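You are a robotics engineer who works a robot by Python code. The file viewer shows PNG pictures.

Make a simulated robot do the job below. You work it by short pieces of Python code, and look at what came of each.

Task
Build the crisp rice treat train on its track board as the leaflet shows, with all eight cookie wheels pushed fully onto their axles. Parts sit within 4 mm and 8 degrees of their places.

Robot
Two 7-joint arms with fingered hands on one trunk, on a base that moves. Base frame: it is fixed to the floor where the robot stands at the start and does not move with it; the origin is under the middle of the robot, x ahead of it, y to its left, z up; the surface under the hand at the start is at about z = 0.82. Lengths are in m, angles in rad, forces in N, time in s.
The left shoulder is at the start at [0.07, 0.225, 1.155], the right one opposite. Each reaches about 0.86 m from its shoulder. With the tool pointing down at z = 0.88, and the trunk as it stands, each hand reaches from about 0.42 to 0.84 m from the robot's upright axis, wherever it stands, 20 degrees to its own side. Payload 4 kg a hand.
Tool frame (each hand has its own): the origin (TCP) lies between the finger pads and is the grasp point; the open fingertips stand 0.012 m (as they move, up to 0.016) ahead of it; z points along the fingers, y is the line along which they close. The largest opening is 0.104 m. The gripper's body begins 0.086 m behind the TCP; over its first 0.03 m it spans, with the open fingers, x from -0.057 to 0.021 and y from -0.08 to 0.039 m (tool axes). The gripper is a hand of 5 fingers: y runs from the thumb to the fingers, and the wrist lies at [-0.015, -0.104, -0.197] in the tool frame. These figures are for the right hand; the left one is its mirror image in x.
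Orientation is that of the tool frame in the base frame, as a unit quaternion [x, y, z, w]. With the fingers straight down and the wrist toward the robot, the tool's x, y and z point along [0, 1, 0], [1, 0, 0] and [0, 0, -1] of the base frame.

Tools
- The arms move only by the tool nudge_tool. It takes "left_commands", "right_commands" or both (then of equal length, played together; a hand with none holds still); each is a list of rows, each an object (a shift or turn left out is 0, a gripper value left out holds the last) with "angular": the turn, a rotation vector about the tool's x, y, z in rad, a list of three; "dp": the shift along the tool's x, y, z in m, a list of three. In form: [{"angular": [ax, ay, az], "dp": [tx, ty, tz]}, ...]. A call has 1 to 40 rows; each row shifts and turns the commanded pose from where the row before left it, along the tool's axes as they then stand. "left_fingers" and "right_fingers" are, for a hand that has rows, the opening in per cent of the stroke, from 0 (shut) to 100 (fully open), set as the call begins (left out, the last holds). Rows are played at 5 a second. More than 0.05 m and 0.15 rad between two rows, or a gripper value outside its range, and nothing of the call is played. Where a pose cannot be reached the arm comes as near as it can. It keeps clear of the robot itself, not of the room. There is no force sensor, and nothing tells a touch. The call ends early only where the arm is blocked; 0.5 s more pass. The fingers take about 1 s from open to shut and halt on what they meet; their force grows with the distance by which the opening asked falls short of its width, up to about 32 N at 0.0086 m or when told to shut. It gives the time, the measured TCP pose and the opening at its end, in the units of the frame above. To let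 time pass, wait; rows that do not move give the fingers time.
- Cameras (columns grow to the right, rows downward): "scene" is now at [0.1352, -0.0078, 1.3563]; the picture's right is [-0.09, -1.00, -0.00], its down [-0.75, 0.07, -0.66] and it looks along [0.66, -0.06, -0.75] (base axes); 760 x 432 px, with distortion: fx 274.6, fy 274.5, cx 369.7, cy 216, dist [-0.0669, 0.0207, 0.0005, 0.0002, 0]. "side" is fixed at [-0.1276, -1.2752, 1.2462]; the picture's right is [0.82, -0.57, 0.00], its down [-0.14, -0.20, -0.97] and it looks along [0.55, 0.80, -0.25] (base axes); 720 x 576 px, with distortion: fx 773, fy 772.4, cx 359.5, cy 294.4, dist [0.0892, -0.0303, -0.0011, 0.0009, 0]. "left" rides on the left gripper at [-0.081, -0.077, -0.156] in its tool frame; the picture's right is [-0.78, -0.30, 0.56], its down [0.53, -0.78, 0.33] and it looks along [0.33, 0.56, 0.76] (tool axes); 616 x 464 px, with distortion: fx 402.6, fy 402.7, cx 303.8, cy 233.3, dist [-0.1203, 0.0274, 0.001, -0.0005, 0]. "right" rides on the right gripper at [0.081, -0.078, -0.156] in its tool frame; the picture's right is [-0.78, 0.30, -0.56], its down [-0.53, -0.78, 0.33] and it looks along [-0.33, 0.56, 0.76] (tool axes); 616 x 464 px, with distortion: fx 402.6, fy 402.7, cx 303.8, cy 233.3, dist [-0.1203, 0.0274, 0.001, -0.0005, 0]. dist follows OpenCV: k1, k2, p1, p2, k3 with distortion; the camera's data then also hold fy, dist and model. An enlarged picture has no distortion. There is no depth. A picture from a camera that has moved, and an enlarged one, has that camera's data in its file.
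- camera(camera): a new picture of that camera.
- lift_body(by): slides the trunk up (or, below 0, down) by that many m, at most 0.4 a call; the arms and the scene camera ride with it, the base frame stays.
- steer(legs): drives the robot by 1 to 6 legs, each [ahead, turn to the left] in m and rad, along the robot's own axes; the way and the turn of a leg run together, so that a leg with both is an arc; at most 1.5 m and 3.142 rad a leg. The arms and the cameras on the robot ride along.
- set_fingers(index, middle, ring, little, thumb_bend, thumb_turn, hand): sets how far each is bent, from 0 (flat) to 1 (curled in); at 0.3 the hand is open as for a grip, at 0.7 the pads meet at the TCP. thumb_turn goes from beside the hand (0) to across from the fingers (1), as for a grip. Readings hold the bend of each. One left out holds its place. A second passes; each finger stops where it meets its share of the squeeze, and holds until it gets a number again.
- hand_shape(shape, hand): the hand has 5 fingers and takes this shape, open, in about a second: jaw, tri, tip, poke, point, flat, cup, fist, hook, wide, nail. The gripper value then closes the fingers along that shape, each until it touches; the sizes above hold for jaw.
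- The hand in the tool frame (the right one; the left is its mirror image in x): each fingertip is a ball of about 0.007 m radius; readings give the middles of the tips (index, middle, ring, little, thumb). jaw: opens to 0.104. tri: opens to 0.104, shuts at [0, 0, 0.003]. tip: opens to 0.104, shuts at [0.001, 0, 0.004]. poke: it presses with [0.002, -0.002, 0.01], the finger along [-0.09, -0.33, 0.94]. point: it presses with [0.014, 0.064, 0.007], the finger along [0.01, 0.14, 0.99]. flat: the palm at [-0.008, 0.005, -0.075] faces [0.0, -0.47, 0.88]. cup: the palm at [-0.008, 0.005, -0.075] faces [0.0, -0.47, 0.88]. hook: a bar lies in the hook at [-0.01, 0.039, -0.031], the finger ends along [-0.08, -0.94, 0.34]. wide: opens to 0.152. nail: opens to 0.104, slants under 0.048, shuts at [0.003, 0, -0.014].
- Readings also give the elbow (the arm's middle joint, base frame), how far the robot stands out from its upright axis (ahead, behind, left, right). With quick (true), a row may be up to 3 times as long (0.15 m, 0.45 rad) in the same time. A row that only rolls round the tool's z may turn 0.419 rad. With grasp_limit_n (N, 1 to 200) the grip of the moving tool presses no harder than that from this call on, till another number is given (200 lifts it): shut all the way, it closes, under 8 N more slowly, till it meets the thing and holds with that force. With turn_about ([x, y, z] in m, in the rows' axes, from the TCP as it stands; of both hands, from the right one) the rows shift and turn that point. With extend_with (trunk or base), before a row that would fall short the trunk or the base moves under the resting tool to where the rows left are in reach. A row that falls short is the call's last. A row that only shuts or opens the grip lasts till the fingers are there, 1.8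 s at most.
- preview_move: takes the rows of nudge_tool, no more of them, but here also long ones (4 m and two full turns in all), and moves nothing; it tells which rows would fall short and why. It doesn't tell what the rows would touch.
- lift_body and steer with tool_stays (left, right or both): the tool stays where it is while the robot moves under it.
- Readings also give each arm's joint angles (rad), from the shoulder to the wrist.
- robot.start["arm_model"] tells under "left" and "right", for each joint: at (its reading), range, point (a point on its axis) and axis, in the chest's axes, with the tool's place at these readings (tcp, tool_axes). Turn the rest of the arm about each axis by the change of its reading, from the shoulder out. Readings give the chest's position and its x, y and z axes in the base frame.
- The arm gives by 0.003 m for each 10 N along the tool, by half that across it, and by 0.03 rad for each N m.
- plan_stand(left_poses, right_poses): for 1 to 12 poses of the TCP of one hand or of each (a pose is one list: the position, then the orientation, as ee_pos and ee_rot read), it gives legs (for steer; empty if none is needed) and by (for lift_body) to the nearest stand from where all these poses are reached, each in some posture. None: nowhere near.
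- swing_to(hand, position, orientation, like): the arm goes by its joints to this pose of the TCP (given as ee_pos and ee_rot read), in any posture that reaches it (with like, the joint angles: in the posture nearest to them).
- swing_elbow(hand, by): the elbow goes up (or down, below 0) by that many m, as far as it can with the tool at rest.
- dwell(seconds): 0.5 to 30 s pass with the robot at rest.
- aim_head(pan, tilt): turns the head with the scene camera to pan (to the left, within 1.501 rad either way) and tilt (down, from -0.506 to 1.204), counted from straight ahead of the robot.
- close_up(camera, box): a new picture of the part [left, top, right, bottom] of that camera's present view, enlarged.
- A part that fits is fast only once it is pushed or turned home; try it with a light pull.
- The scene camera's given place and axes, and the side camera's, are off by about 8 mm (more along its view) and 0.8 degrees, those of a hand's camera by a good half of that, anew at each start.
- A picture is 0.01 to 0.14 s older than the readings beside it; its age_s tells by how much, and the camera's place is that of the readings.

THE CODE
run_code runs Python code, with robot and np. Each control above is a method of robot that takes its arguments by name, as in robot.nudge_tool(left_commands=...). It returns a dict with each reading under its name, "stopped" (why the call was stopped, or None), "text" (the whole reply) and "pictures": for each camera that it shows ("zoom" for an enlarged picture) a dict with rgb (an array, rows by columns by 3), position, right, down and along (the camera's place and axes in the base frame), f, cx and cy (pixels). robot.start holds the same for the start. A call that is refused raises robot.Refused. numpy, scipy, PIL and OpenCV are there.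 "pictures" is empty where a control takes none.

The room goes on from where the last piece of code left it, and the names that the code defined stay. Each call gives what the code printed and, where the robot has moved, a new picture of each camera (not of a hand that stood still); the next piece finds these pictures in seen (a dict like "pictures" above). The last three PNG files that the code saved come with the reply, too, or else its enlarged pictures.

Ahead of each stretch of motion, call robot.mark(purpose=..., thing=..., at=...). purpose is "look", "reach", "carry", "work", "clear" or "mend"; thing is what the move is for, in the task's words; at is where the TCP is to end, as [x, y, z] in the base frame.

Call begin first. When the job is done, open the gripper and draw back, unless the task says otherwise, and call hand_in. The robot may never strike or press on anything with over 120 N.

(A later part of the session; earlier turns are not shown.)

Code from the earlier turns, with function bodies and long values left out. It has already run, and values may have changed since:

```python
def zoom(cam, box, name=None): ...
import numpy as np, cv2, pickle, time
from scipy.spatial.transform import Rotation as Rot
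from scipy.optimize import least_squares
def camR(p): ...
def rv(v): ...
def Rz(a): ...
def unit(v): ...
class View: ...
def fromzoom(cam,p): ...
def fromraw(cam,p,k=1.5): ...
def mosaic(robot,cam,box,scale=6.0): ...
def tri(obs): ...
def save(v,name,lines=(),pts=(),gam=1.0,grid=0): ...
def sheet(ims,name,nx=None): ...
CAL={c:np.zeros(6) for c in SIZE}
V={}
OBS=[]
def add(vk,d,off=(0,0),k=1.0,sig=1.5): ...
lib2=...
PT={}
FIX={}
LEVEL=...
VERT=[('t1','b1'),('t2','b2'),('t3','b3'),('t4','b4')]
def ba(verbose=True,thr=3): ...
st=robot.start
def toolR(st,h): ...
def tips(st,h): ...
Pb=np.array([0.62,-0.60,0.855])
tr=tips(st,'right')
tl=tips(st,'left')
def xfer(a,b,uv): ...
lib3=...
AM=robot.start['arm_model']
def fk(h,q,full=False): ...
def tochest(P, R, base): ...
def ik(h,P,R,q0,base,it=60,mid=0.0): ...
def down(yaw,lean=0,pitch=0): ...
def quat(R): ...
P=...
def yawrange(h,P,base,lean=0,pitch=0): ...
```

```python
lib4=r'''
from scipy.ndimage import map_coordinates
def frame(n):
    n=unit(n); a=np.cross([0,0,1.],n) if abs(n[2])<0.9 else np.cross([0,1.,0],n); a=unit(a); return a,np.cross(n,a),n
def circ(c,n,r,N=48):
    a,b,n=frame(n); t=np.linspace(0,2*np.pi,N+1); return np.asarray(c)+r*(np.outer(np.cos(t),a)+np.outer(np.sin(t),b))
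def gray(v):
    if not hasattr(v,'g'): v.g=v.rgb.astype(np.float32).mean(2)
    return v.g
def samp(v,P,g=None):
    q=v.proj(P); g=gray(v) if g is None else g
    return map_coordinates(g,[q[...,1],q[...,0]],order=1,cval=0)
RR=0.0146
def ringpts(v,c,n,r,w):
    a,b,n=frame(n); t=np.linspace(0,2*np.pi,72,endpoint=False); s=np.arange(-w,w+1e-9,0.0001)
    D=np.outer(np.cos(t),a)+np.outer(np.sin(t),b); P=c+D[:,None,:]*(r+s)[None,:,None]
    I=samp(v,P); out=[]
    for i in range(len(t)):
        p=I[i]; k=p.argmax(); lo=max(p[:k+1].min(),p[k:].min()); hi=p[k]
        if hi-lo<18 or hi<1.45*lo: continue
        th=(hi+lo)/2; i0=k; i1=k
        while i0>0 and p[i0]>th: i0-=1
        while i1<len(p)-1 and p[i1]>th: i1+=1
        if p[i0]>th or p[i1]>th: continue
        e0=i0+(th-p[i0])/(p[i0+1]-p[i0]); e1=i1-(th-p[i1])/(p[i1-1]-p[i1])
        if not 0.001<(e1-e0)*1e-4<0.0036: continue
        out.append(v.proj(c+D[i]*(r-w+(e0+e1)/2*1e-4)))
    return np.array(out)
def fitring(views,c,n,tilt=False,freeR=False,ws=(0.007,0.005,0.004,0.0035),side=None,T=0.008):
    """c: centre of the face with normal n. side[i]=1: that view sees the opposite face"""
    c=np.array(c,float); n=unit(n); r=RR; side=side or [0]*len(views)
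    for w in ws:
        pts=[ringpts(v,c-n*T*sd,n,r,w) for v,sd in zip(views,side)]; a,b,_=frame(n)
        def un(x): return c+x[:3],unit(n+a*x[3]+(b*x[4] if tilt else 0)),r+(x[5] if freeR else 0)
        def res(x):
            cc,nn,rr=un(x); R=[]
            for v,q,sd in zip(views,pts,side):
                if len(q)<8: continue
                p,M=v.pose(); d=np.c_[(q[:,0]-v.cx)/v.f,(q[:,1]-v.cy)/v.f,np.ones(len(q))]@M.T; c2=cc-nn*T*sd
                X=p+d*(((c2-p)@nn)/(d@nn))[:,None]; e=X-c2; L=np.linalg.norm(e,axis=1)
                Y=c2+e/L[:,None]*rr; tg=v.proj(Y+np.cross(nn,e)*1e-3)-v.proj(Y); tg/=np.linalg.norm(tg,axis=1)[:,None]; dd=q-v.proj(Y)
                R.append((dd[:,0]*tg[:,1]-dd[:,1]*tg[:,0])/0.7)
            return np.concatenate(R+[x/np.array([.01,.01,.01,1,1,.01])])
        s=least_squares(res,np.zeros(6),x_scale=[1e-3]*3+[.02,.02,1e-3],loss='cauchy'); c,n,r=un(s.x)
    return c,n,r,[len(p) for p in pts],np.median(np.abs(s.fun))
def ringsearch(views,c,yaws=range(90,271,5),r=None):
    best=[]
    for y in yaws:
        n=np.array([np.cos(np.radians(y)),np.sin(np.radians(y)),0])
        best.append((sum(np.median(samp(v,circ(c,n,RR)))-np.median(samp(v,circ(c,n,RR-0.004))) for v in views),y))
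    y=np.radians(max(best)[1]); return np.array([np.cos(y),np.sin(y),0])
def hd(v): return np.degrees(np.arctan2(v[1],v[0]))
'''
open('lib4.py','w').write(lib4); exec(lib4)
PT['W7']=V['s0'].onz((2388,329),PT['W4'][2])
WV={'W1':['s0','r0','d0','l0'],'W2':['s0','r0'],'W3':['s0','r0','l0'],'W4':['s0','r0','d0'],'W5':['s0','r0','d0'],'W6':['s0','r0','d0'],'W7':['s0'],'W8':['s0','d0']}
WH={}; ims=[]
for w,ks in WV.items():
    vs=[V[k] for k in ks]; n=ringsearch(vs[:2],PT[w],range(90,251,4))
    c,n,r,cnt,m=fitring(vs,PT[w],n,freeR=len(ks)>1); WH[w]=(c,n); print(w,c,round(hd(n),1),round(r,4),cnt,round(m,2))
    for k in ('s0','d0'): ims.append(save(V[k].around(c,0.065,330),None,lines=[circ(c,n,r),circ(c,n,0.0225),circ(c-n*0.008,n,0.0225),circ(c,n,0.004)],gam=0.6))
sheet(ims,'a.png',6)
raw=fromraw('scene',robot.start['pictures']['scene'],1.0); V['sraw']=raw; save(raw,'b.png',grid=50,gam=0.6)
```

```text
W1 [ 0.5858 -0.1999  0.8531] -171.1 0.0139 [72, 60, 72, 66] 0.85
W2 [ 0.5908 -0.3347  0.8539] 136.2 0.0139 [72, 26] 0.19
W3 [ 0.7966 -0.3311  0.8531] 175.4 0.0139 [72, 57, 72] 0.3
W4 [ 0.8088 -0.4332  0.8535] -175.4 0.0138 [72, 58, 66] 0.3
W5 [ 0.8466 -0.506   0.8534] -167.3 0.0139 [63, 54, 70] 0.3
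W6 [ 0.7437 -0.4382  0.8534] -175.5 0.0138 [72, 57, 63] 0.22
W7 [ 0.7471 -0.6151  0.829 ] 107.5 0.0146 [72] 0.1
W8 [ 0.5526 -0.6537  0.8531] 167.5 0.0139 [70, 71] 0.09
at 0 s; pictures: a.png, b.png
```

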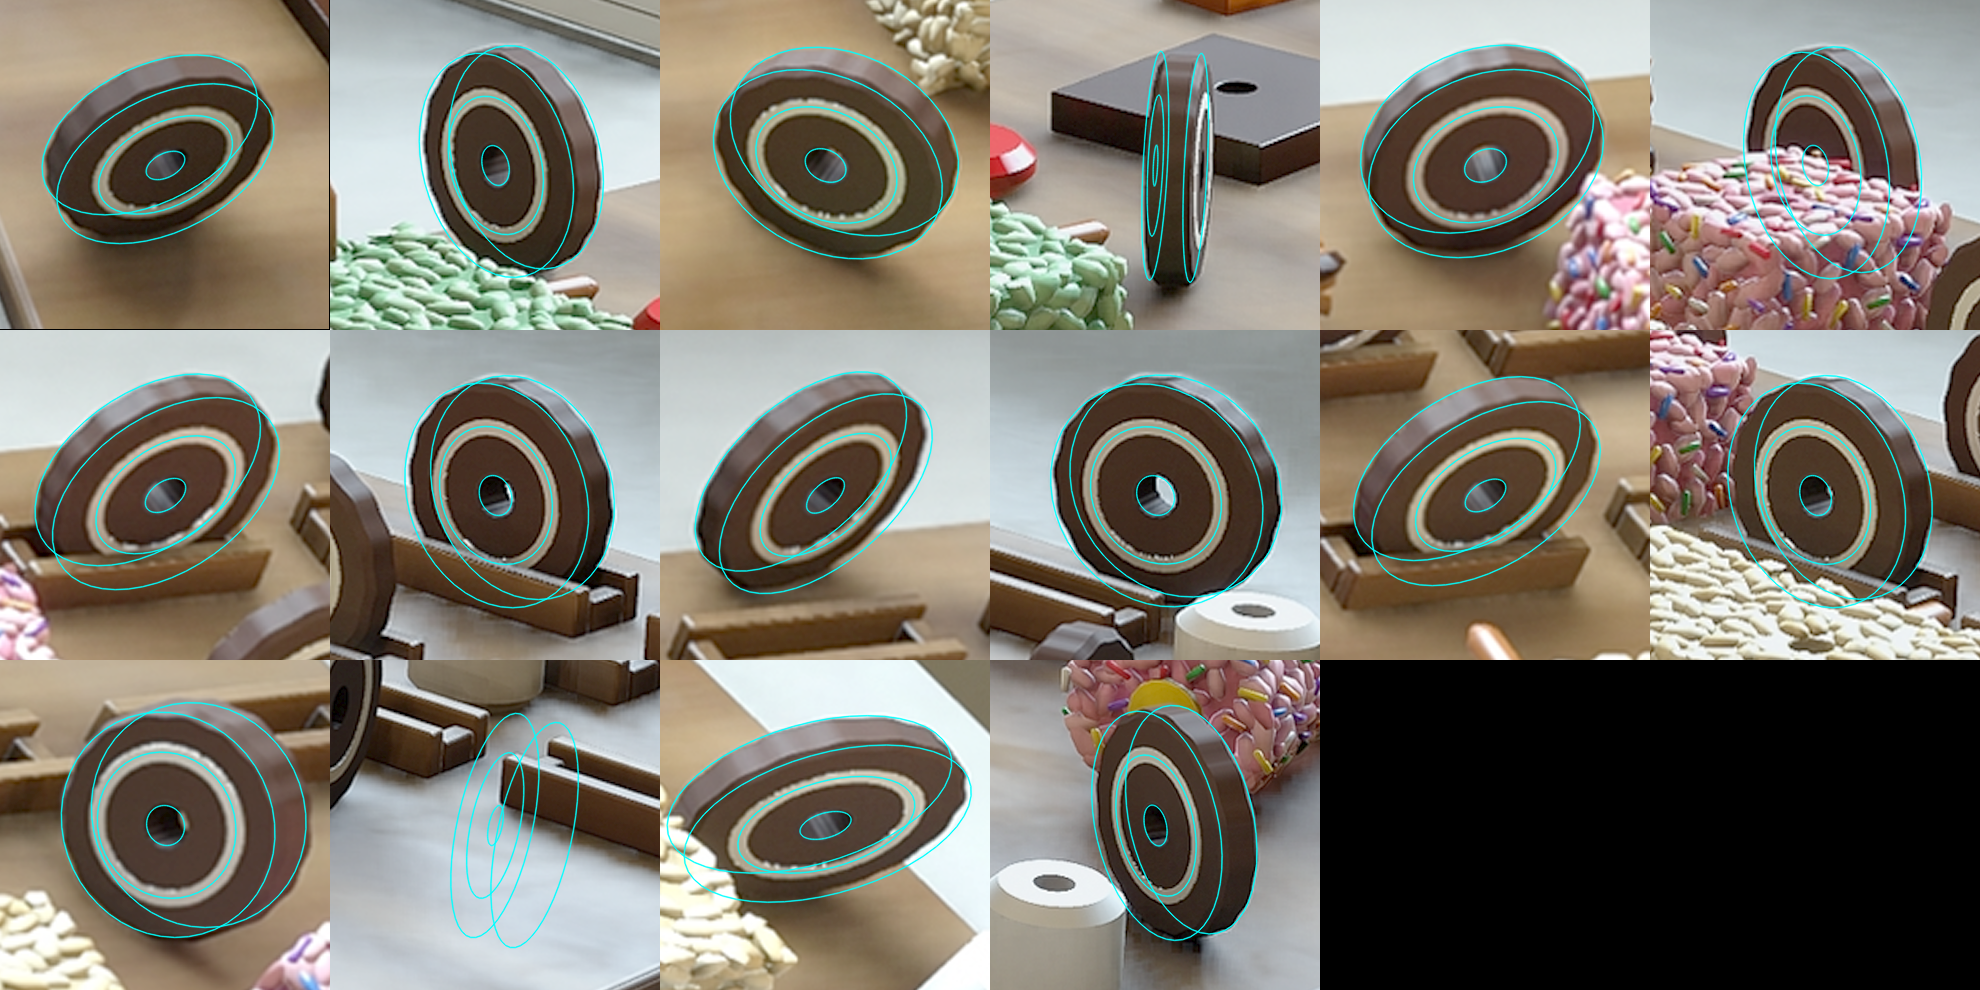

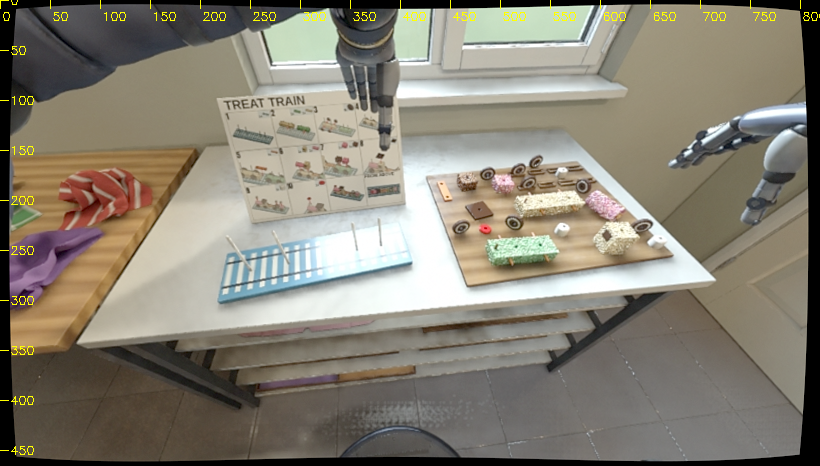

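```python
RR=0.0139
c,n,r,cnt,m=fitring([V['s0']],PT['W7'],WH['W7'][1]); print(c,hd(n),cnt)
c,n,r,cnt,m=fitring([V['s0'],V['d0']],c,n,side=[0,1]); print(c,hd(n),cnt,m); WH['W7']=(c,n)
for uv in [(79,344),(714,281),(565,128),(205,146),(400,313)]: print('table',raw.onz(uv,0.823))
print('wood',raw.onz((76,346),0.82),raw.onz((198,150),0.82))
for z in (0.2,0.3,0.4): print('base',raw.onz((400,426),z),raw.onz((341,457),z),raw.onz((460,457),z))
print('leaflet', V['s0'].onz((405,553),0.824),V['s0'].onz((1331,438),0.824), tri([(V['l0'],np.array((317,133))/.75),(raw,(396,88))]))
def box(c,yaw,L,W,z0,z1):
    R=Rz(np.radians(yaw)); P=[np.array([c[0],c[1],0])+R@[sx*L/2,sy*W/2,0] for sx,sy in((1,1),(1,-1),(-1,-1),(-1,1),(1,1))]
    lo=np.array(P)+[0,0,z0]; hi=np.array(P)+[0,0,z1]
    return [lo,hi]+[np.array([a,b]) for a,b in zip(lo[:4],hi[:4])]
def ortho(v,c,z,size,px=500,yaw=0,sy=None):
    """top view of the plane z: up is heading yaw"""
    sy=sy or size; h=int(px*sy/size); R=Rz(np.radians(yaw))
    X,Y=np.meshgrid((np.arange(px)-px/2)*size/px,(np.arange(h)-h/2)*size/px)
    P=np.array([c[0],c[1],z])+(-Y)[...,None]*R[:,0]+(-X)[...,None]*R[:,1]; q=v.proj(P).astype(np.float32)
    im=cv2.remap(v.rgb,q[...,0],q[...,1],cv2.INTER_CUBIC)
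    k=px/size
    for m in range(-20,21):
        x=int(round(px/2+m*0.01*k)); y=int(round(h/2+m*0.01*k)); L=14 if m%5==0 else 6
        cv2.line(im,(x,0),(x,L),(255,255,0),1); cv2.line(im,(0,y),(L,y),(255,255,0),1)
    return im
zt=PT['g1'][2]
sheet([ortho(V['r0'],PT['e1'],zt,0.24,960,4.2,0.1),ortho(V['r0'],PT['g1'],zt,0.24,960,1.2,0.1)],'a.png',1)
sheet([ortho(V[k],PT[n],PT[n][2],0.08,400,0) for k in('r0','s0') for n in('cab','choc','pink','red','mA')],'b.png',5)
sheet([save(V['d0'].around(PT[n],0.03,400),None,grid=100) for n in('t4','gNR','gp')]+[save(V['r0'].around(PT[n],0.03,400),None,grid=100) for n in('gNL',)],'c.png')
```

```text
[ 0.7179 -0.5858  0.8543] 107.48918894719732 [72]
[ 0.7199 -0.5877  0.8527] 107.61124260141938 [72, 55] 0.2520229543534919
table [0.3784 0.5852 0.823 ]
table [ 0.4061 -0.7425  0.823 ]
table [ 1.1076 -0.7461  0.823 ]
table [1.084  0.6134 0.823 ]
table [ 0.3894 -0.029   0.823 ]
wood [0.3763 0.5917 0.82  ] [1.064  0.6315 0.82  ]
base [ 0.2684 -0.0219  0.2   ] [0.2019 0.1774 0.2   ] [ 0.1685 -0.2099  0.2   ]
base [ 0.2571 -0.0203  0.3   ] [0.1963 0.1617 0.3   ] [ 0.1658 -0.1921  0.3   ]
base [ 0.2458 -0.0187  0.4   ] [0.1908 0.146  0.4   ] [ 0.1632 -0.1743  0.4   ]
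leaflet [0.675 0.343 0.824] [ 0.7162 -0.0749  0.824 ] (array([ 0.8787, -0.0599,  1.078 ]), array([0.7816, 0.7816]))
at 0 s; pictures: a.png, b.png, c.png
```

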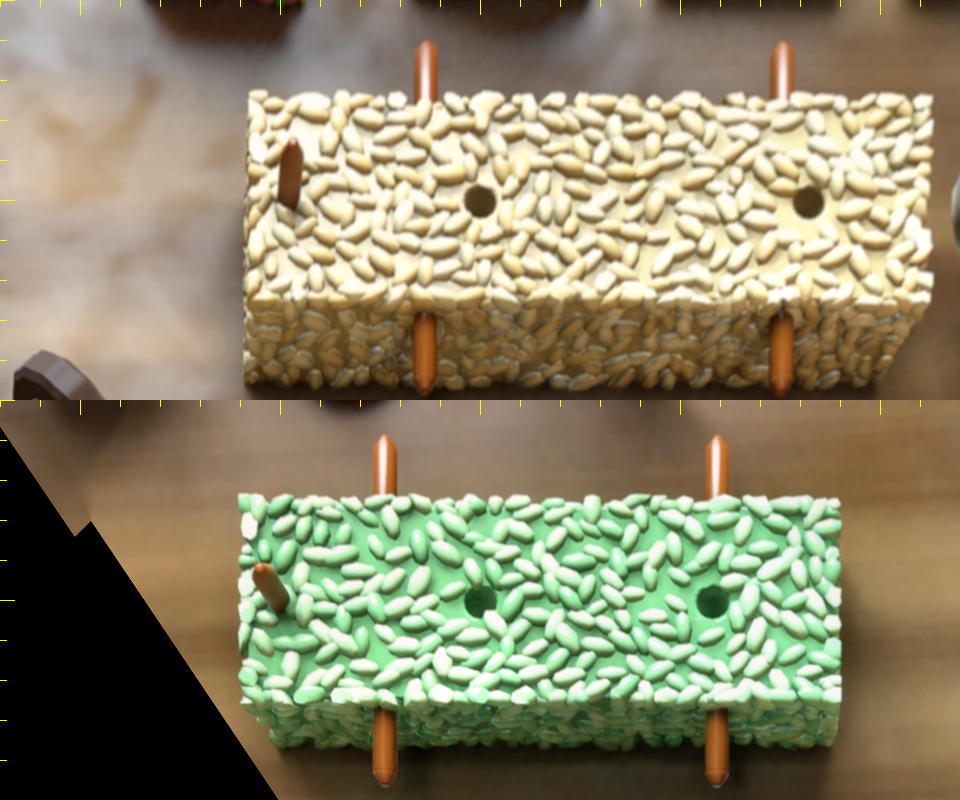

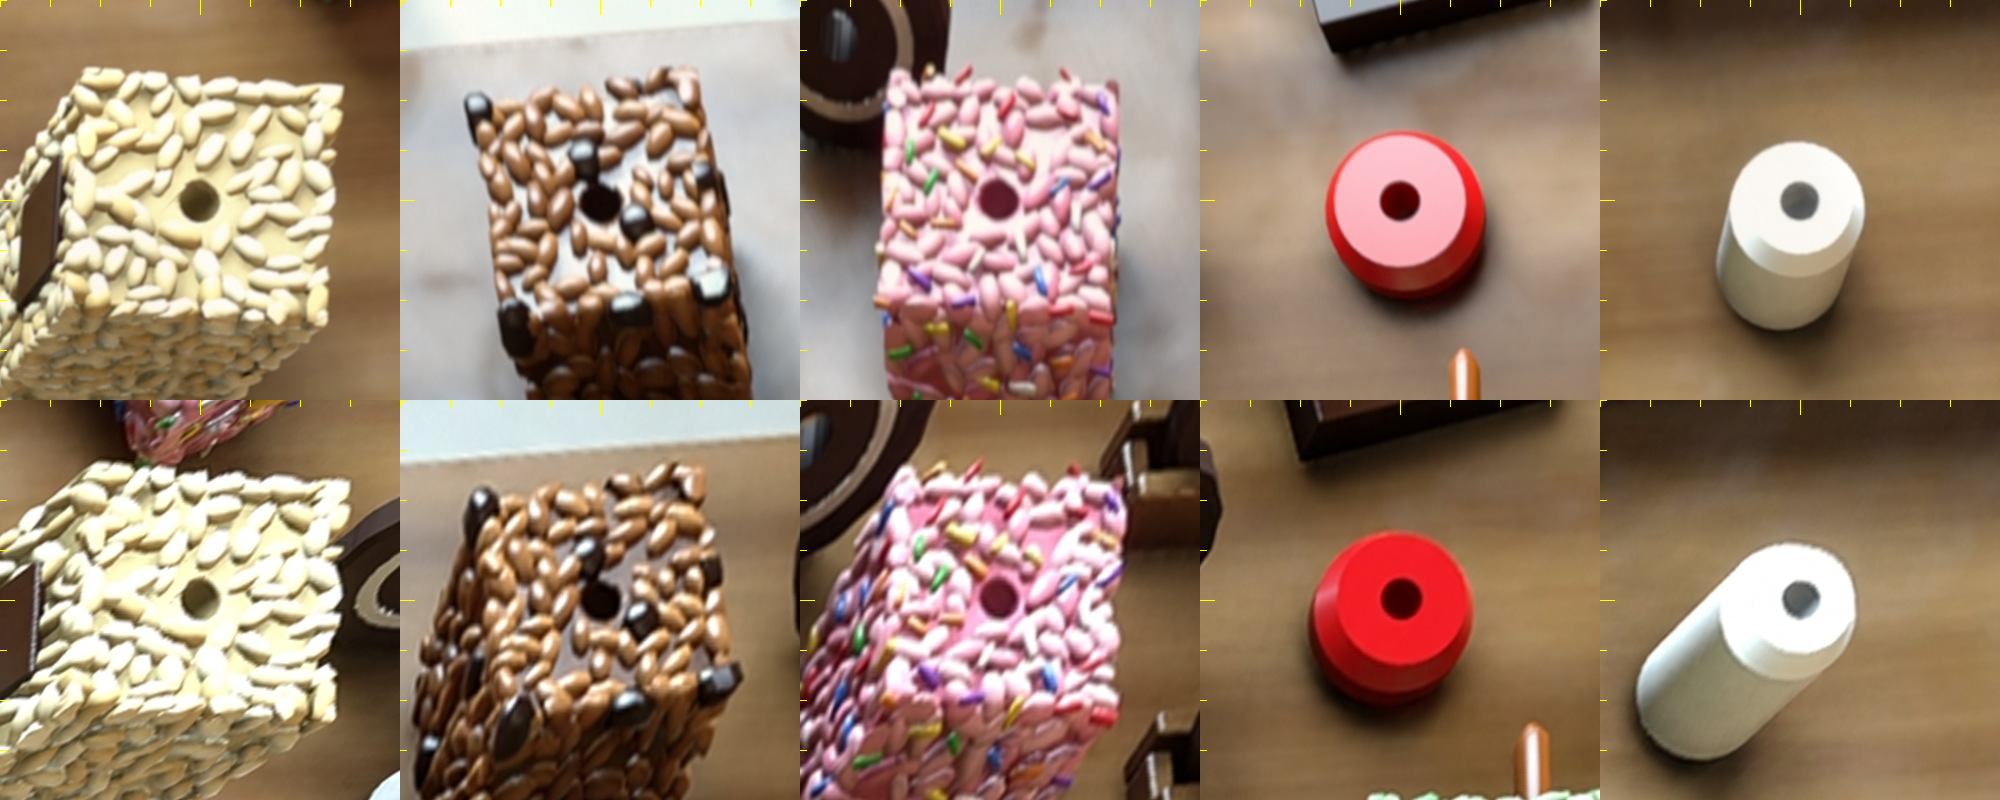

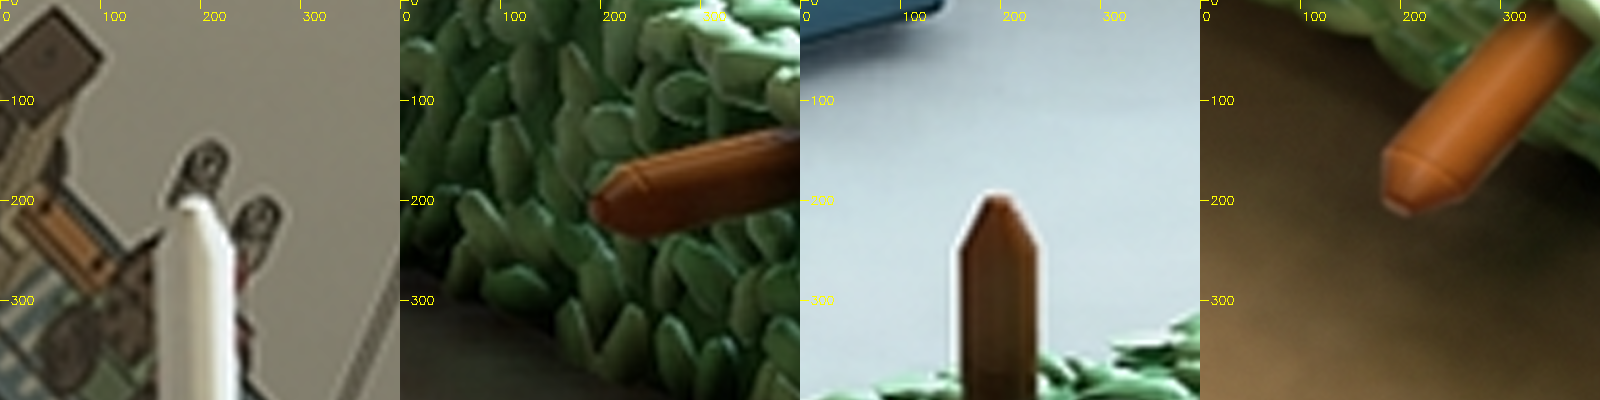

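```python
from numpy.random import default_rng
def fastrv(a,th):
    c,s=np.cos(th),np.sin(th); x,y,z=a; C=1-c
    return np.array([[c+x*x*C,x*y*C-z*s,x*z*C+y*s],[y*x*C+z*s,c+y*y*C,y*z*C-x*s],[z*x*C-y*s,z*y*C+x*s,c+z*z*C]])
AX={h:np.array([unit(a) for a in AM[h]['axis']]) for h in AM}; AP={h:np.array(AM[h]['point']) for h in AM}
def fkb(h,Q):
    """batched FK"""
    m=AM[h]; N=len(Q); R=np.tile(np.eye(3),(N,1,1)); t=np.zeros((N,3)); A=[];O=[]
    for i in range(7):
        a=AX[h][i]; p=AP[h][i]; A.append(R@a); O.append(R@p+t)
        K=np.array([[0,-a[2],a[1]],[a[2],0,-a[0]],[-a[1],a[0],0]]); th=(Q[:,i]-m['at'][i])[:,None,None]
        Ri=np.eye(3)+np.sin(th)*K+(1-np.cos(th))*(K@K); t=np.einsum('nij,nj->ni',R,p-Ri@p)+t; R=R@Ri
    return R@np.array(m['tcp'])+t,R@np.array(m['tool_axes']).T,np.stack(A,1),np.stack(O,1)
def ikall(h,P,R,base,N=60,seed=0,Q0=None):
    P,R=tochest(P,R,base); lim=np.array(AM[h]['range']); Q=default_rng(seed).uniform(lim[:,0]*0.8,lim[:,1]*0.8,(N,7)) if Q0 is None else np.array(Q0,float)
    for k in range(35):
        p,r,A,O=fkb(h,Q); e=np.c_[P-p,0.3*Rot.from_matrix(R@r.transpose(0,2,1)).as_rotvec()]
        J=np.concatenate([np.cross(A,p[:,None]-O),0.3*A],2).transpose(0,2,1)
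        dq=np.einsum('nij,ni->nj',J,np.linalg.solve(J@J.transpose(0,2,1)+3e-4*np.eye(6),e[...,None])[...,0])
        Q=np.clip(Q+dq*np.minimum(1,0.5/np.maximum(np.abs(dq).max(1),1e-9))[:,None],lim[:,0],lim[:,1])
    ok=np.linalg.norm(e,axis=1)<1e-3; Q=Q[ok]; O=O[ok]
    el=O[:,3]@Rz(base[2]).T+[base[0],base[1],base[3]]
    return Q,np.minimum(Q-lim[:,0],lim[:,1]-Q).min(1),el
U=unit(PT['b4']-PT['b1']); U[2]=0; Nn=np.array([-U[1],U[0],0]); BY=hd(Nn); print(U,Nn,BY)
S=[PT['b%d'%i] for i in(1,2,3,4)]
axl=[S[1]-U*0.0755,S[1]+U*0.0135,S[2]-U*0.024,S[2]+U*0.059]
def Z(P,z): return np.array([P[0],P[1],z])
poses={'tanP':(Z(PT['e1'],0.855)+[0,-0.02,0],[4.2]),'tanQ':(Z(S[1]-U*0.02,0.86),[189.3]),'tanQh':(Z(S[1]-U*0.02,0.99),[189.3]),'grP':(Z(PT['g1'],0.855),[1]),'grQ':(Z(S[2],0.86),[9.3])}
for w,(c,n) in WH.items(): poses[w]=(c,[hd(n)+90,hd(n)-90])
for i,a in enumerate(axl): poses['n%d'%i]=(Z(a-Nn*0.04,0.861),[BY-90]); poses['f%d'%i]=(Z(a+Nn*0.04,0.861),[BY+90])
poses.update(mB=(PT['mB'],[-20]),cpl=(Z(PT['cpN'],0.835)+[0.03,0,0],[95,-85]),boi=(np.array([0.61,-0.6,0.853]),[70,-110]),boQ=(Z(S[0],0.9),[9.3,189.3]))
def score(base):
    out={}
    for k,(P,ys) in poses.items():
        r=[]
        for y in ys:
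            Q,m,el=ikall('right',P,down(y),base,40); ok=el[:,2]>1.02
            r.append(round(m[ok].max(),2) if ok.any() else -1)
        out[k]=r
    return out
t0=time.time()
for base in [(0.09,0,0.6,1.154),(0.09,0,0.8,1.154),(0.09,0,1.0,1.154),(0.09,-0.07,0.8,1.154),(0.09,-0.07,1.0,1.154),(0.09,-0.07,1.0,1.22),(0.09,-0.14,1.2,1.154)]:
    o=score(base); print(base,' '.join(f'{k}:'+'/'.join(str(x) for x in v) for k,v in o.items()))
print(time.time()-t0)
```

```text
[ 0.1584 -0.9874  0.    ] [0.9874 0.1584 0.    ] 9.114503997899948
(0.09, 0, 0.6, 1.154) tanP:0.65 tanQ:0.4 tanQh:0.44 grP:0.03 grQ:0.1 W1:0.23/0.55 W2:0.48/0.55 W3:0.53/0.53 W4:0.58/-1 W5:0.78/-1 W6:0.75/0.23 W7:-1/0.72 W8:0.64/-1 n0:0.0 f0:0.9 n1:0.0 f1:0.32 n2:0.0 f2:0.28 n3:0.0 f3:0.49 mB:0.77 cpl:0.73/0.26 boi:-1/0.66 boQ:0.5/0.41
(0.09, 0, 0.8, 1.154) tanP:0.65 tanQ:0.33 tanQh:0.37 grP:0.09 grQ:-1 W1:0.13/0.54 W2:0.57/0.51 W3:0.75/0.67 W4:0.78/-1 W5:0.81/-1 W6:0.6/-1 W7:-1/0.5 W8:0.54/-1 n0:0.0 f0:0.61 n1:0.0 f1:0.52 n2:0.0 f2:0.39 n3:0.0 f3:0.39 mB:0.76 cpl:0.77/0.43 boi:-1/0.8 boQ:0.47/0.35
(0.09, 0, 1.0, 1.154) tanP:0.53 tanQ:0.25 tanQh:0.25 grP:0.2 grQ:-1 W1:0.09/0.35 W2:0.58/0.45 W3:0.84/0.49 W4:0.63/-1 W5:0.65/-1 W6:0.65/-1 W7:-1/-1 W8:0.62/-1 n0:0.0 f0:0.54 n1:0.0 f1:0.38 n2:0.12 f2:0.3 n3:0.0 f3:0.33 mB:0.58 cpl:0.6/0.64 boi:-1/0.6 boQ:0.37/0.26
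(0.09, -0.07, 0.8, 1.154) tanP:0.62 tanQ:0.35 tanQh:0.37 grP:-1 grQ:0.12 W1:0.14/0.42 W2:0.49/0.4 W3:0.63/0.82 W4:0.74/-1 W5:0.85/-1 W6:0.66/0.59 W7:0.22/0.68 W8:0.48/0.18 n0:-1 f0:0.94 n1:0.0 f1:0.2 n2:0.0 f2:0.49 n3:0.0 f3:0.42 mB:0.67 cpl:0.79/0.35 boi:0.31/0.72 boQ:0.53/0.36
(0.09, -0.07, 1.0, 1.154) tanP:0.56 tanQ:0.27 tanQh:0.29 grP:-1 grQ:-1 W1:0.09/0.42 W2:0.47/0.48 W3:0.83/0.7 W4:0.64/-1 W5:0.67/-1 W6:0.66/0.31 W7:-1/0.58 W8:0.48/-1 n0:0.0 f0:0.67 n1:0.0 f1:0.53 n2:0.0 f2:0.36 n3:0.2 f3:0.34 mB:0.8 cpl:0.61/0.65 boi:0.19/0.61 boQ:0.48/0.29
(0.09, -0.07, 1.0, 1.22) tanP:0.67 tanQ:0.35 tanQh:0.27 grP:0.12 grQ:0.1 W1:0.2/0.51 W2:0.56/0.49 W3:0.79/0.78 W4:0.74/-1 W5:0.81/-1 W6:0.61/0.33 W7:-1/0.68 W8:0.32/-1 n0:0.0 f0:0.82 n1:0.0 f1:0.62 n2:0.0 f2:0.45 n3:0.02 f3:0.43 mB:0.57 cpl:0.76/0.57 boi:-1/0.78 boQ:0.27/0.29
(0.09, -0.14, 1.2, 1.154) tanP:0.48 tanQ:0.22 tanQh:0.2 grP:-1 grQ:0.03 W1:0.08/0.37 W2:0.42/0.4 W3:0.81/0.58 W4:0.71/0.12 W5:0.62/-1 W6:0.73/0.34 W7:0.43/0.52 W8:0.69/-1 n0:0.28 f0:0.8 n1:0.29 f1:0.57 n2:0.19 f2:0.37 n3:0.13 f3:0.32 mB:0.96 cpl:0.51/0.58 boi:0.22/0.73 boQ:0.45/0.24
17.279913902282715
at 0 s; pictures: none, as the robot has not moved
```

```python
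def best(P,R,base,h='right',N=60):
    Q,m,el=ikall(h,P,R,base,N); ok=el[:,2]>1.0
    if not ok.any(): return -1,None,None
    i=np.argmax(np.where(ok,m,-9)); return round(m[i],2),Q[i],el[i]
for base in [(0.09,0,0.7,1.154),(0.09,-0.07,0.9,1.154),(0.09,-0.14,1.0,1.154),(0.09,-0.14,1.2,1.154),(0.09,-0.14,1.2,1.25),(0.05,-0.14,1.2,1.2),(0.09,-0.22,1.3,1.2),(0.09,-0.2,1.57,1.2)]:
    print(base)
    for lean,pitch in[(0,0),(0,20),(10,20),(-10,20)]:
        r=[best(Z(a-Nn*0.04,0.861),down(BY-90,lean,pitch),base) for a in axl]
        print('  ',lean,pitch,[x[0] for x in r],np.round(r[0][1],1) if r[0][1] is not None else '',np.round(r[3][1],1) if r[3][1] is not None else '')
print(down(0,10,0))
```

```text
(0.09, 0, 0.7, 1.154)
   0 0 [np.float64(0.0), np.float64(0.0), np.float64(0.0), np.float64(0.0)] [ 1.5  0.  -1.7  1.2 -1.5  2.   0.2] [-1.   2.6  0.6  2.2  1.8 -1.4 -2.8]
   0 20 [np.float64(0.27), np.float64(0.2), np.float64(0.19), np.float64(0.12)] [ 1.5  0.3 -1.7  1.6 -1.6  1.7  0.3] [ 1.1  1.2 -1.4  2.4 -1.8  1.8  0.1]
   10 20 [np.float64(0.23), np.float64(0.14), np.float64(0.12), np.float64(0.02)] [ 1.5  0.2 -1.7  1.7 -1.7  1.8  0.5] [ 0.8  1.2 -1.1  2.5 -2.   2.   0.2]
   -10 20 [np.float64(0.24), np.float64(0.24), np.float64(0.22), np.float64(0.24)] [ 1.4  0.3 -1.6  1.5 -1.5  1.8  0.2] [-0.9  2.3  0.4  2.3 -1.4  1.2 -0. ]
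(0.09, -0.07, 0.9, 1.154)
   0 0 [np.float64(0.0), np.float64(0.0), np.float64(0.0), np.float64(0.0)] [ 1.5  0.1 -1.7  1.1 -1.5  2.   0.2] [-1.   2.6  0.4  2.2 -1.2  1.3  0.3]
   0 20 [np.float64(0.25), np.float64(0.21), np.float64(0.22), np.float64(0.12)] [ 1.4  0.4 -1.6  1.5 -1.6  1.8  0.3] [ 1.1  1.3 -1.3  2.4 -1.8  1.8  0.3]
   10 20 [np.float64(0.19), np.float64(0.16), np.float64(0.15), np.float64(0.03)] [ 1.4  0.3 -1.6  1.6 -1.7  1.8  0.5] [ 1.   1.2 -1.3  2.5 -1.9  1.9  0.4]
   -10 20 [np.float64(0.45), np.float64(0.47), np.float64(0.41), np.float64(0.24)] [ 1.8  0.3 -2.1  1.4 -1.1  1.4  0.1] [ 1.2  1.3 -1.4  2.3 -1.6  1.7  0.1]
(0.09, -0.14, 1.0, 1.154)
   0 0 [np.float64(0.0), np.float64(0.0), np.float64(0.0), np.float64(0.03)] [ 1.7 -0.2 -2.6  0.8 -0.7  1.7 -0.1] [-1.   2.5  0.5  2.1 -1.2  1.4  0.3]
   0 20 [np.float64(0.25), np.float64(0.24), np.float64(0.23), np.float64(0.22)] [ 1.5  0.3 -1.6  1.3 -1.6  1.8  0.2] [ 1.3  1.2 -1.5  2.3 -1.7  1.8  0.4]
   10 20 [np.float64(0.22), np.float64(0.19), np.float64(0.16), np.float64(0.14)] [ 1.5  0.3 -1.6  1.3 -1.7  1.8  0.4] [ 1.3  1.1 -1.6  2.4 -1.8  1.8  0.5]
   -10 20 [np.float64(0.51), np.float64(0.53), np.float64(0.53), np.float64(0.33)] [ 1.7  0.3 -2.1  1.2 -1.1  1.5  0. ] [ 1.4  1.2 -1.7  2.2 -1.5  1.7  0.2]
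(0.09, -0.14, 1.2, 1.154)
   0 0 [np.float64(0.28), np.float64(0.29), np.float64(0.19), np.float64(0.13)] [ 1.7  0.3 -2.3  1.1 -1.   1.7  0.1] [ 1.5  1.2 -1.9  2.2 -1.5  1.9  0.5]
   0 20 [np.float64(0.43), np.float64(0.48), np.float64(0.28), np.float64(0.09)] [ 1.8  0.5 -2.1  1.5 -1.2  1.4  0.3] [ 1.1  1.5 -1.4  2.4 -1.7  1.7  0.4]
   10 20 [np.float64(0.2), np.float64(0.18), np.float64(0.2), np.float64(0.0)] [ 1.4  0.6 -1.6  1.6 -1.7  1.8  0.5] [ 0.2  1.3 -0.4  2.5  1.2 -1.9 -2.6]
   -10 20 [np.float64(0.49), np.float64(0.48), np.float64(0.38), np.float64(0.2)] [ 1.7  0.6 -1.9  1.4 -1.2  1.5  0.2] [ 1.1  1.6 -1.4  2.3 -1.5  1.6  0.2]
(0.09, -0.14, 1.2, 1.25)
   0 0 [np.float64(0.31), np.float64(0.41), np.float64(0.36), np.float64(0.33)] [ 1.5  0.2 -2.3  1.  -1.1  1.6  0.1] [ 1.3  1.1 -2.   2.1 -1.7  1.7  0.5]
   0 20 [np.float64(0.49), np.float64(0.56), np.float64(0.41), np.float64(0.23)] [ 1.5  0.5 -2.1  1.4 -1.4  1.3  0.3] [ 0.5  1.4 -1.1  2.3 -2.   1.5  0.4]
   10 20 [np.float64(0.37), np.float64(0.34), np.float64(0.34), np.float64(0.16)] [ 1.3  0.5 -1.7  1.5 -1.8  1.6  0.5] [ 0.5  1.3 -1.2  2.4 -2.2  1.6  0.6]
   -10 20 [np.float64(0.59), np.float64(0.61), np.float64(0.5), np.float64(0.33)] [ 1.5  0.6 -2.   1.3 -1.3  1.4  0.1] [ 0.6  1.4 -1.1  2.2 -1.8  1.4  0.2]
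(0.05, -0.14, 1.2, 1.2)
   0 0 [np.float64(0.26), np.float64(0.31), np.float64(0.27), np.float64(0.22)] [ 1.6  0.3 -2.3  1.  -1.1  1.7  0. ] [ 1.5  1.3 -1.9  2.1 -1.6  1.8  0.3]
   0 20 [np.float64(0.5), np.float64(0.54), np.float64(0.41), np.float64(0.24)] [ 1.6  0.6 -1.9  1.4 -1.5  1.5  0.2] [ 0.5  1.5 -0.9  2.3 -1.8  1.5  0.2]
   10 20 [np.float64(0.3), np.float64(0.28), np.float64(0.32), np.float64(0.15)] [ 1.4  0.6 -1.6  1.5 -1.8  1.7  0.4] [ 0.5  1.5 -1.   2.4 -2.   1.6  0.4]
   -10 20 [np.float64(0.55), np.float64(0.52), np.float64(0.48), np.float64(0.35)] [ 1.6  0.6 -2.   1.3 -1.2  1.5  0. ] [ 0.5  1.6 -0.9  2.2 -1.6  1.5  0. ]
(0.09, -0.22, 1.3, 1.2)
   0 0 [np.float64(0.21), np.float64(0.27), np.float64(0.3), np.float64(0.26)] [ 1.5  0.1 -2.4  0.6 -1.   1.8 -0.1] [ 1.5  1.1 -2.   2.  -1.5  1.8  0.5]
   0 20 [np.float64(0.46), np.float64(0.48), np.float64(0.5), np.float64(0.28)] [ 1.5  0.5 -1.9  1.2 -1.4  1.5  0.2] [ 1.   1.4 -1.4  2.2 -1.8  1.6  0.4]
   10 20 [np.float64(0.3), np.float64(0.29), np.float64(0.3), np.float64(0.21)] [ 1.4  0.5 -1.6  1.3 -1.7  1.7  0.4] [ 0.9  1.3 -1.3  2.3 -1.9  1.7  0.6]
   -10 20 [np.float64(0.53), np.float64(0.57), np.float64(0.52), np.float64(0.38)] [ 1.6  0.5 -2.   1.1 -1.2  1.5  0. ] [ 1.1  1.4 -1.4  2.1 -1.6  1.5  0.2]
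(0.09, -0.2, 1.57, 1.2)
   0 0 [np.float64(0.24), np.float64(0.31), np.float64(0.28), np.float64(0.29)] [ 1.7  0.7 -2.3  1.2 -1.1  1.6  0.2] [ 0.5  1.6 -1.1  2.2 -1.6  1.6  0.5]
   0 20 [np.float64(0.43), np.float64(0.5), np.float64(0.28), np.float64(0.11)] [ 1.4  1.1 -1.7  1.6 -1.6  1.6  0.4] [-0.2  2.1 -0.8  2.4 -1.7  0.8  0.5]
   10 20 [np.float64(0.32), np.float64(0.35), np.float64(0.2), np.float64(0.03)] [ 1.3  1.  -1.6  1.6 -1.7  1.7  0.5] [-0.   1.9 -0.8  2.5 -2.   1.1  0.8]
   -10 20 [np.float64(0.57), np.float64(0.56), np.float64(0.37), np.float64(0.22)] [ 1.6  1.1 -2.   1.5 -1.3  1.4  0.2] [-0.1  2.1 -0.9  2.3 -1.3  0.7  0.1]
[[ 0.      1.      0.    ]
 [ 0.9848  0.      0.1736]
 [ 0.1736  0.     -0.9848]]
at 0 s; pictures: none, as the robot has not moved
```

```python
poses['grP']=(Z(PT['g1'],0.855)+[0,-0.02,0],[1,181]); poses['grQ']=(Z(S[2]+U*0.02,0.86),[9.3,189.3])
poses['tanP']=(poses['tanP'][0],[4.2,184.2])
poses.update(cab=(Z(PT['cab'],0.88),[-4,176]),choc=(Z(PT['choc'],0.85),[7,97,-83]),pink=(Z(PT['pink'],0.85),[-1,89,-91]),mC=(PT['mC'],[-60,0]),roof=(PT['roof'],[14,104,-76]),red=(PT['red'],[0,90,-90]),s3=(Z(S[2],0.9),[9,99]),s4=(Z(S[3],0.9),[9,99]),s2=(Z(S[1],0.92),[9,99]))
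for base in [(0.08,-0.14,1.2,1.25),(0.08,-0.16,1.1,1.25),(0.08,-0.2,1.2,1.25),(0.06,-0.18,1.15,1.23)]:
    o=score(base); print(base,' '.join(f'{k}:'+'/'.join(str(x) for x in v) for k,v in o.items()))
# shelves and legs under the table
V['d0u']=mosaic(robot,'side',[60,300,560,576],2); V['s0u']=mosaic(robot,'scene',[60,270,680,432],2)
sheet([save(V['d0u'],None,gam=0.5,grid=100),save(V['s0u'],None,gam=0.5,grid=100)],'a.png',1)
```

```text
(0.08, -0.14, 1.2, 1.25) tanP:0.6/0.61 tanQ:0.39 tanQh:0.21 grP:0.18/0.56 grQ:0.18/0.7 W1:0.28/0.55 W2:0.6/0.57 W3:0.75/0.61 W4:0.75/-1 W5:0.74/-1 W6:0.61/0.4 W7:-1/0.59 W8:0.68/-1 n0:0.3 f0:0.96 n1:0.39 f1:0.73 n2:0.35 f2:0.55 n3:0.33 f3:0.5 mB:0.55 cpl:0.78/0.73 boi:-1/0.58 boQ:0.35/0.32 cab:0.49/0.55 choc:0.51/0.83/0.77 pink:0.51/0.49/0.66 mC:0.36/0.44 roof:0.42/0.71/0.49 red:0.22/0.45/0.36 s3:0.14/0.33 s4:0.04/0.3 s2:0.43/0.55
(0.08, -0.16, 1.1, 1.25) tanP:0.56/0.77 tanQ:0.39 tanQh:0.27 grP:0.09/0.51 grQ:0.28/0.57 W1:0.33/0.51 W2:0.58/0.47 W3:0.82/0.86 W4:0.79/-1 W5:0.81/-1 W6:0.67/0.43 W7:0.2/0.61 W8:0.61/0.3 n0:0.09 f0:1.13 n1:0.04 f1:0.86 n2:0.03 f2:0.63 n3:0.06 f3:0.55 mB:0.58 cpl:0.81/0.48 boi:0.4/0.73 boQ:0.53/0.3 cab:0.48/0.52 choc:0.65/0.82/0.64 pink:0.47/0.8/0.77 mC:0.32/0.6 roof:0.39/0.69/0.5 red:0.18/0.6/0.37 s3:0.25/0.4 s4:0.13/0.35 s2:0.46/0.68
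(0.08, -0.2, 1.2, 1.25) tanP:0.54/0.75 tanQ:0.37 tanQh:0.24 grP:0.06/0.48 grQ:0.32/0.59 W1:0.34/0.48 W2:0.57/0.43 W3:0.81/0.82 W4:0.73/0.22 W5:0.82/-1 W6:0.63/0.37 W7:0.2/0.61 W8:0.77/0.3 n0:-1 f0:1.19 n1:0.3 f1:0.91 n2:0.39 f2:0.65 n3:0.34 f3:0.56 mB:0.54 cpl:0.78/0.51 boi:0.39/0.59 boQ:0.53/0.12 cab:0.45/0.54 choc:0.61/0.79/0.71 pink:0.4/0.62/0.73 mC:0.31/0.57 roof:0.37/0.68/0.5 red:0.15/0.57/0.37 s3:0.29/0.42 s4:0.16/0.36 s2:0.33/0.73
(0.06, -0.18, 1.15, 1.23) tanP:0.58/0.74 tanQ:0.32 tanQh:0.26 grP:0.05/0.52 grQ:0.29/0.48 W1:0.35/0.52 W2:0.6/0.45 W3:0.77/0.84 W4:0.75/-1 W5:0.83/-1 W6:0.62/0.35 W7:-1/0.65 W8:0.31/0.27 n0:0.2 f0:1.18 n1:0.31 f1:0.91 n2:0.36 f2:0.67 n3:0.3 f3:0.58 mB:0.56 cpl:0.8/0.55 boi:0.36/0.62 boQ:0.34/0.19 cab:0.45/0.6 choc:0.61/0.79/0.65 pink:0.48/0.74/0.73 mC:0.44/0.57 roof:0.39/0.65/0.53 red:0.16/0.57/0.39 s3:0.27/0.44 s4:0.14/0.38 s2:0.5/0.73
at 0 s; pictures: a.png
```

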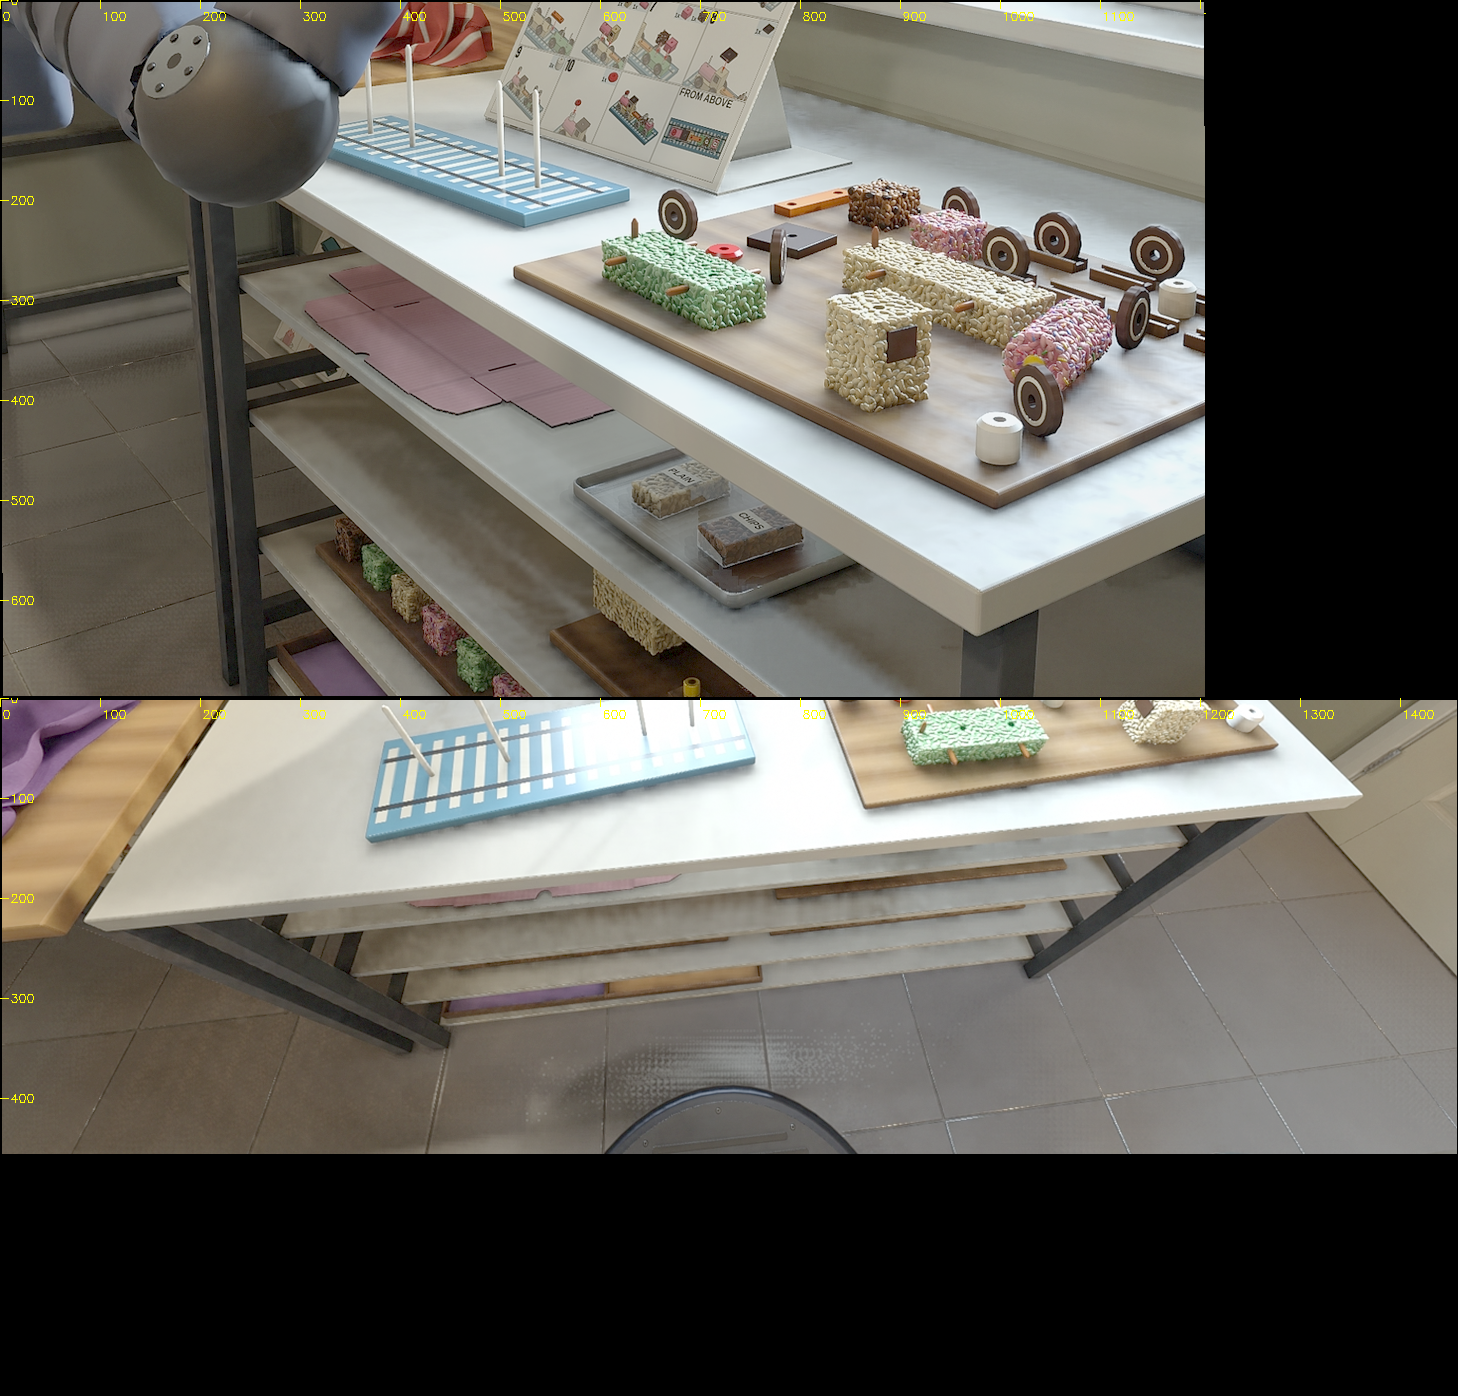

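```python
cs=[V[k].around(Pb,0.11,600) for k in('s0','r0','d0')]
lamp,e=tri([(cs[0],(465,393)),(cs[1],(331,458))]); print('lamp',lamp,e)
bh,e=tri([(cs[0],(395,213)),(cs[1],(385,272))]); print('hole',bh,e)
def cyl(c,a,r,L0,L1): 
    a=unit(a); x,y,_=frame(a); return [circ(c+a*L0,a,r),circ(c+a*L1,a,r)]+[np.array([c+a*L0+d*r,c+a*L1+d*r]) for d in(x,-x,y,-y)]
a=np.array([np.cos(np.radians(-14)),np.sin(np.radians(-14)),0]); 
a=unit(Z(bh-lamp,0)); print(hd(a),np.linalg.norm((bh-lamp)[:2]))
L=cyl(lamp,a,0.022,0.001,0.08)+[circ(bh,[0,0,1],0.004)]
sheet([save(V[k].around(Pb,0.13,600),None,lines=L,grid=100) for k in('s0','r0','d0')],'a.png')
print('rack',tri([(V['s0'],(1400+719,317)),(V['r0'],(1233,690))]), tri([(V['r0'],(1553,720)),(V['d0'],np.array((1679,611))/.85)]))
print(V['s0u'].onz((445,347),0),V['s0u'].onz((1030,277),0),V['s0u'].onz((445,324),0.1),V['s0u'].onz((1040,258),0.1))
```

```text
lamp [ 0.5952 -0.6164  0.8542] [0.0035 0.0035]
hole [ 0.6178 -0.602   0.8788] [0.4871 0.4871]
32.54069320913392 0.026801561204675053
rack (array([ 0.7554, -0.4788,  0.8322]), array([6.0239, 6.0239])) (array([ 0.8344, -0.6058,  0.8413]), array([1.4543, 1.4543]))
[0.4145 0.5712 0.    ] [ 0.4415 -0.7272  0.    ] [0.4349 0.5389 0.1   ] [ 0.4542 -0.7127  0.1   ]
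at 0 s; pictures: a.png
```

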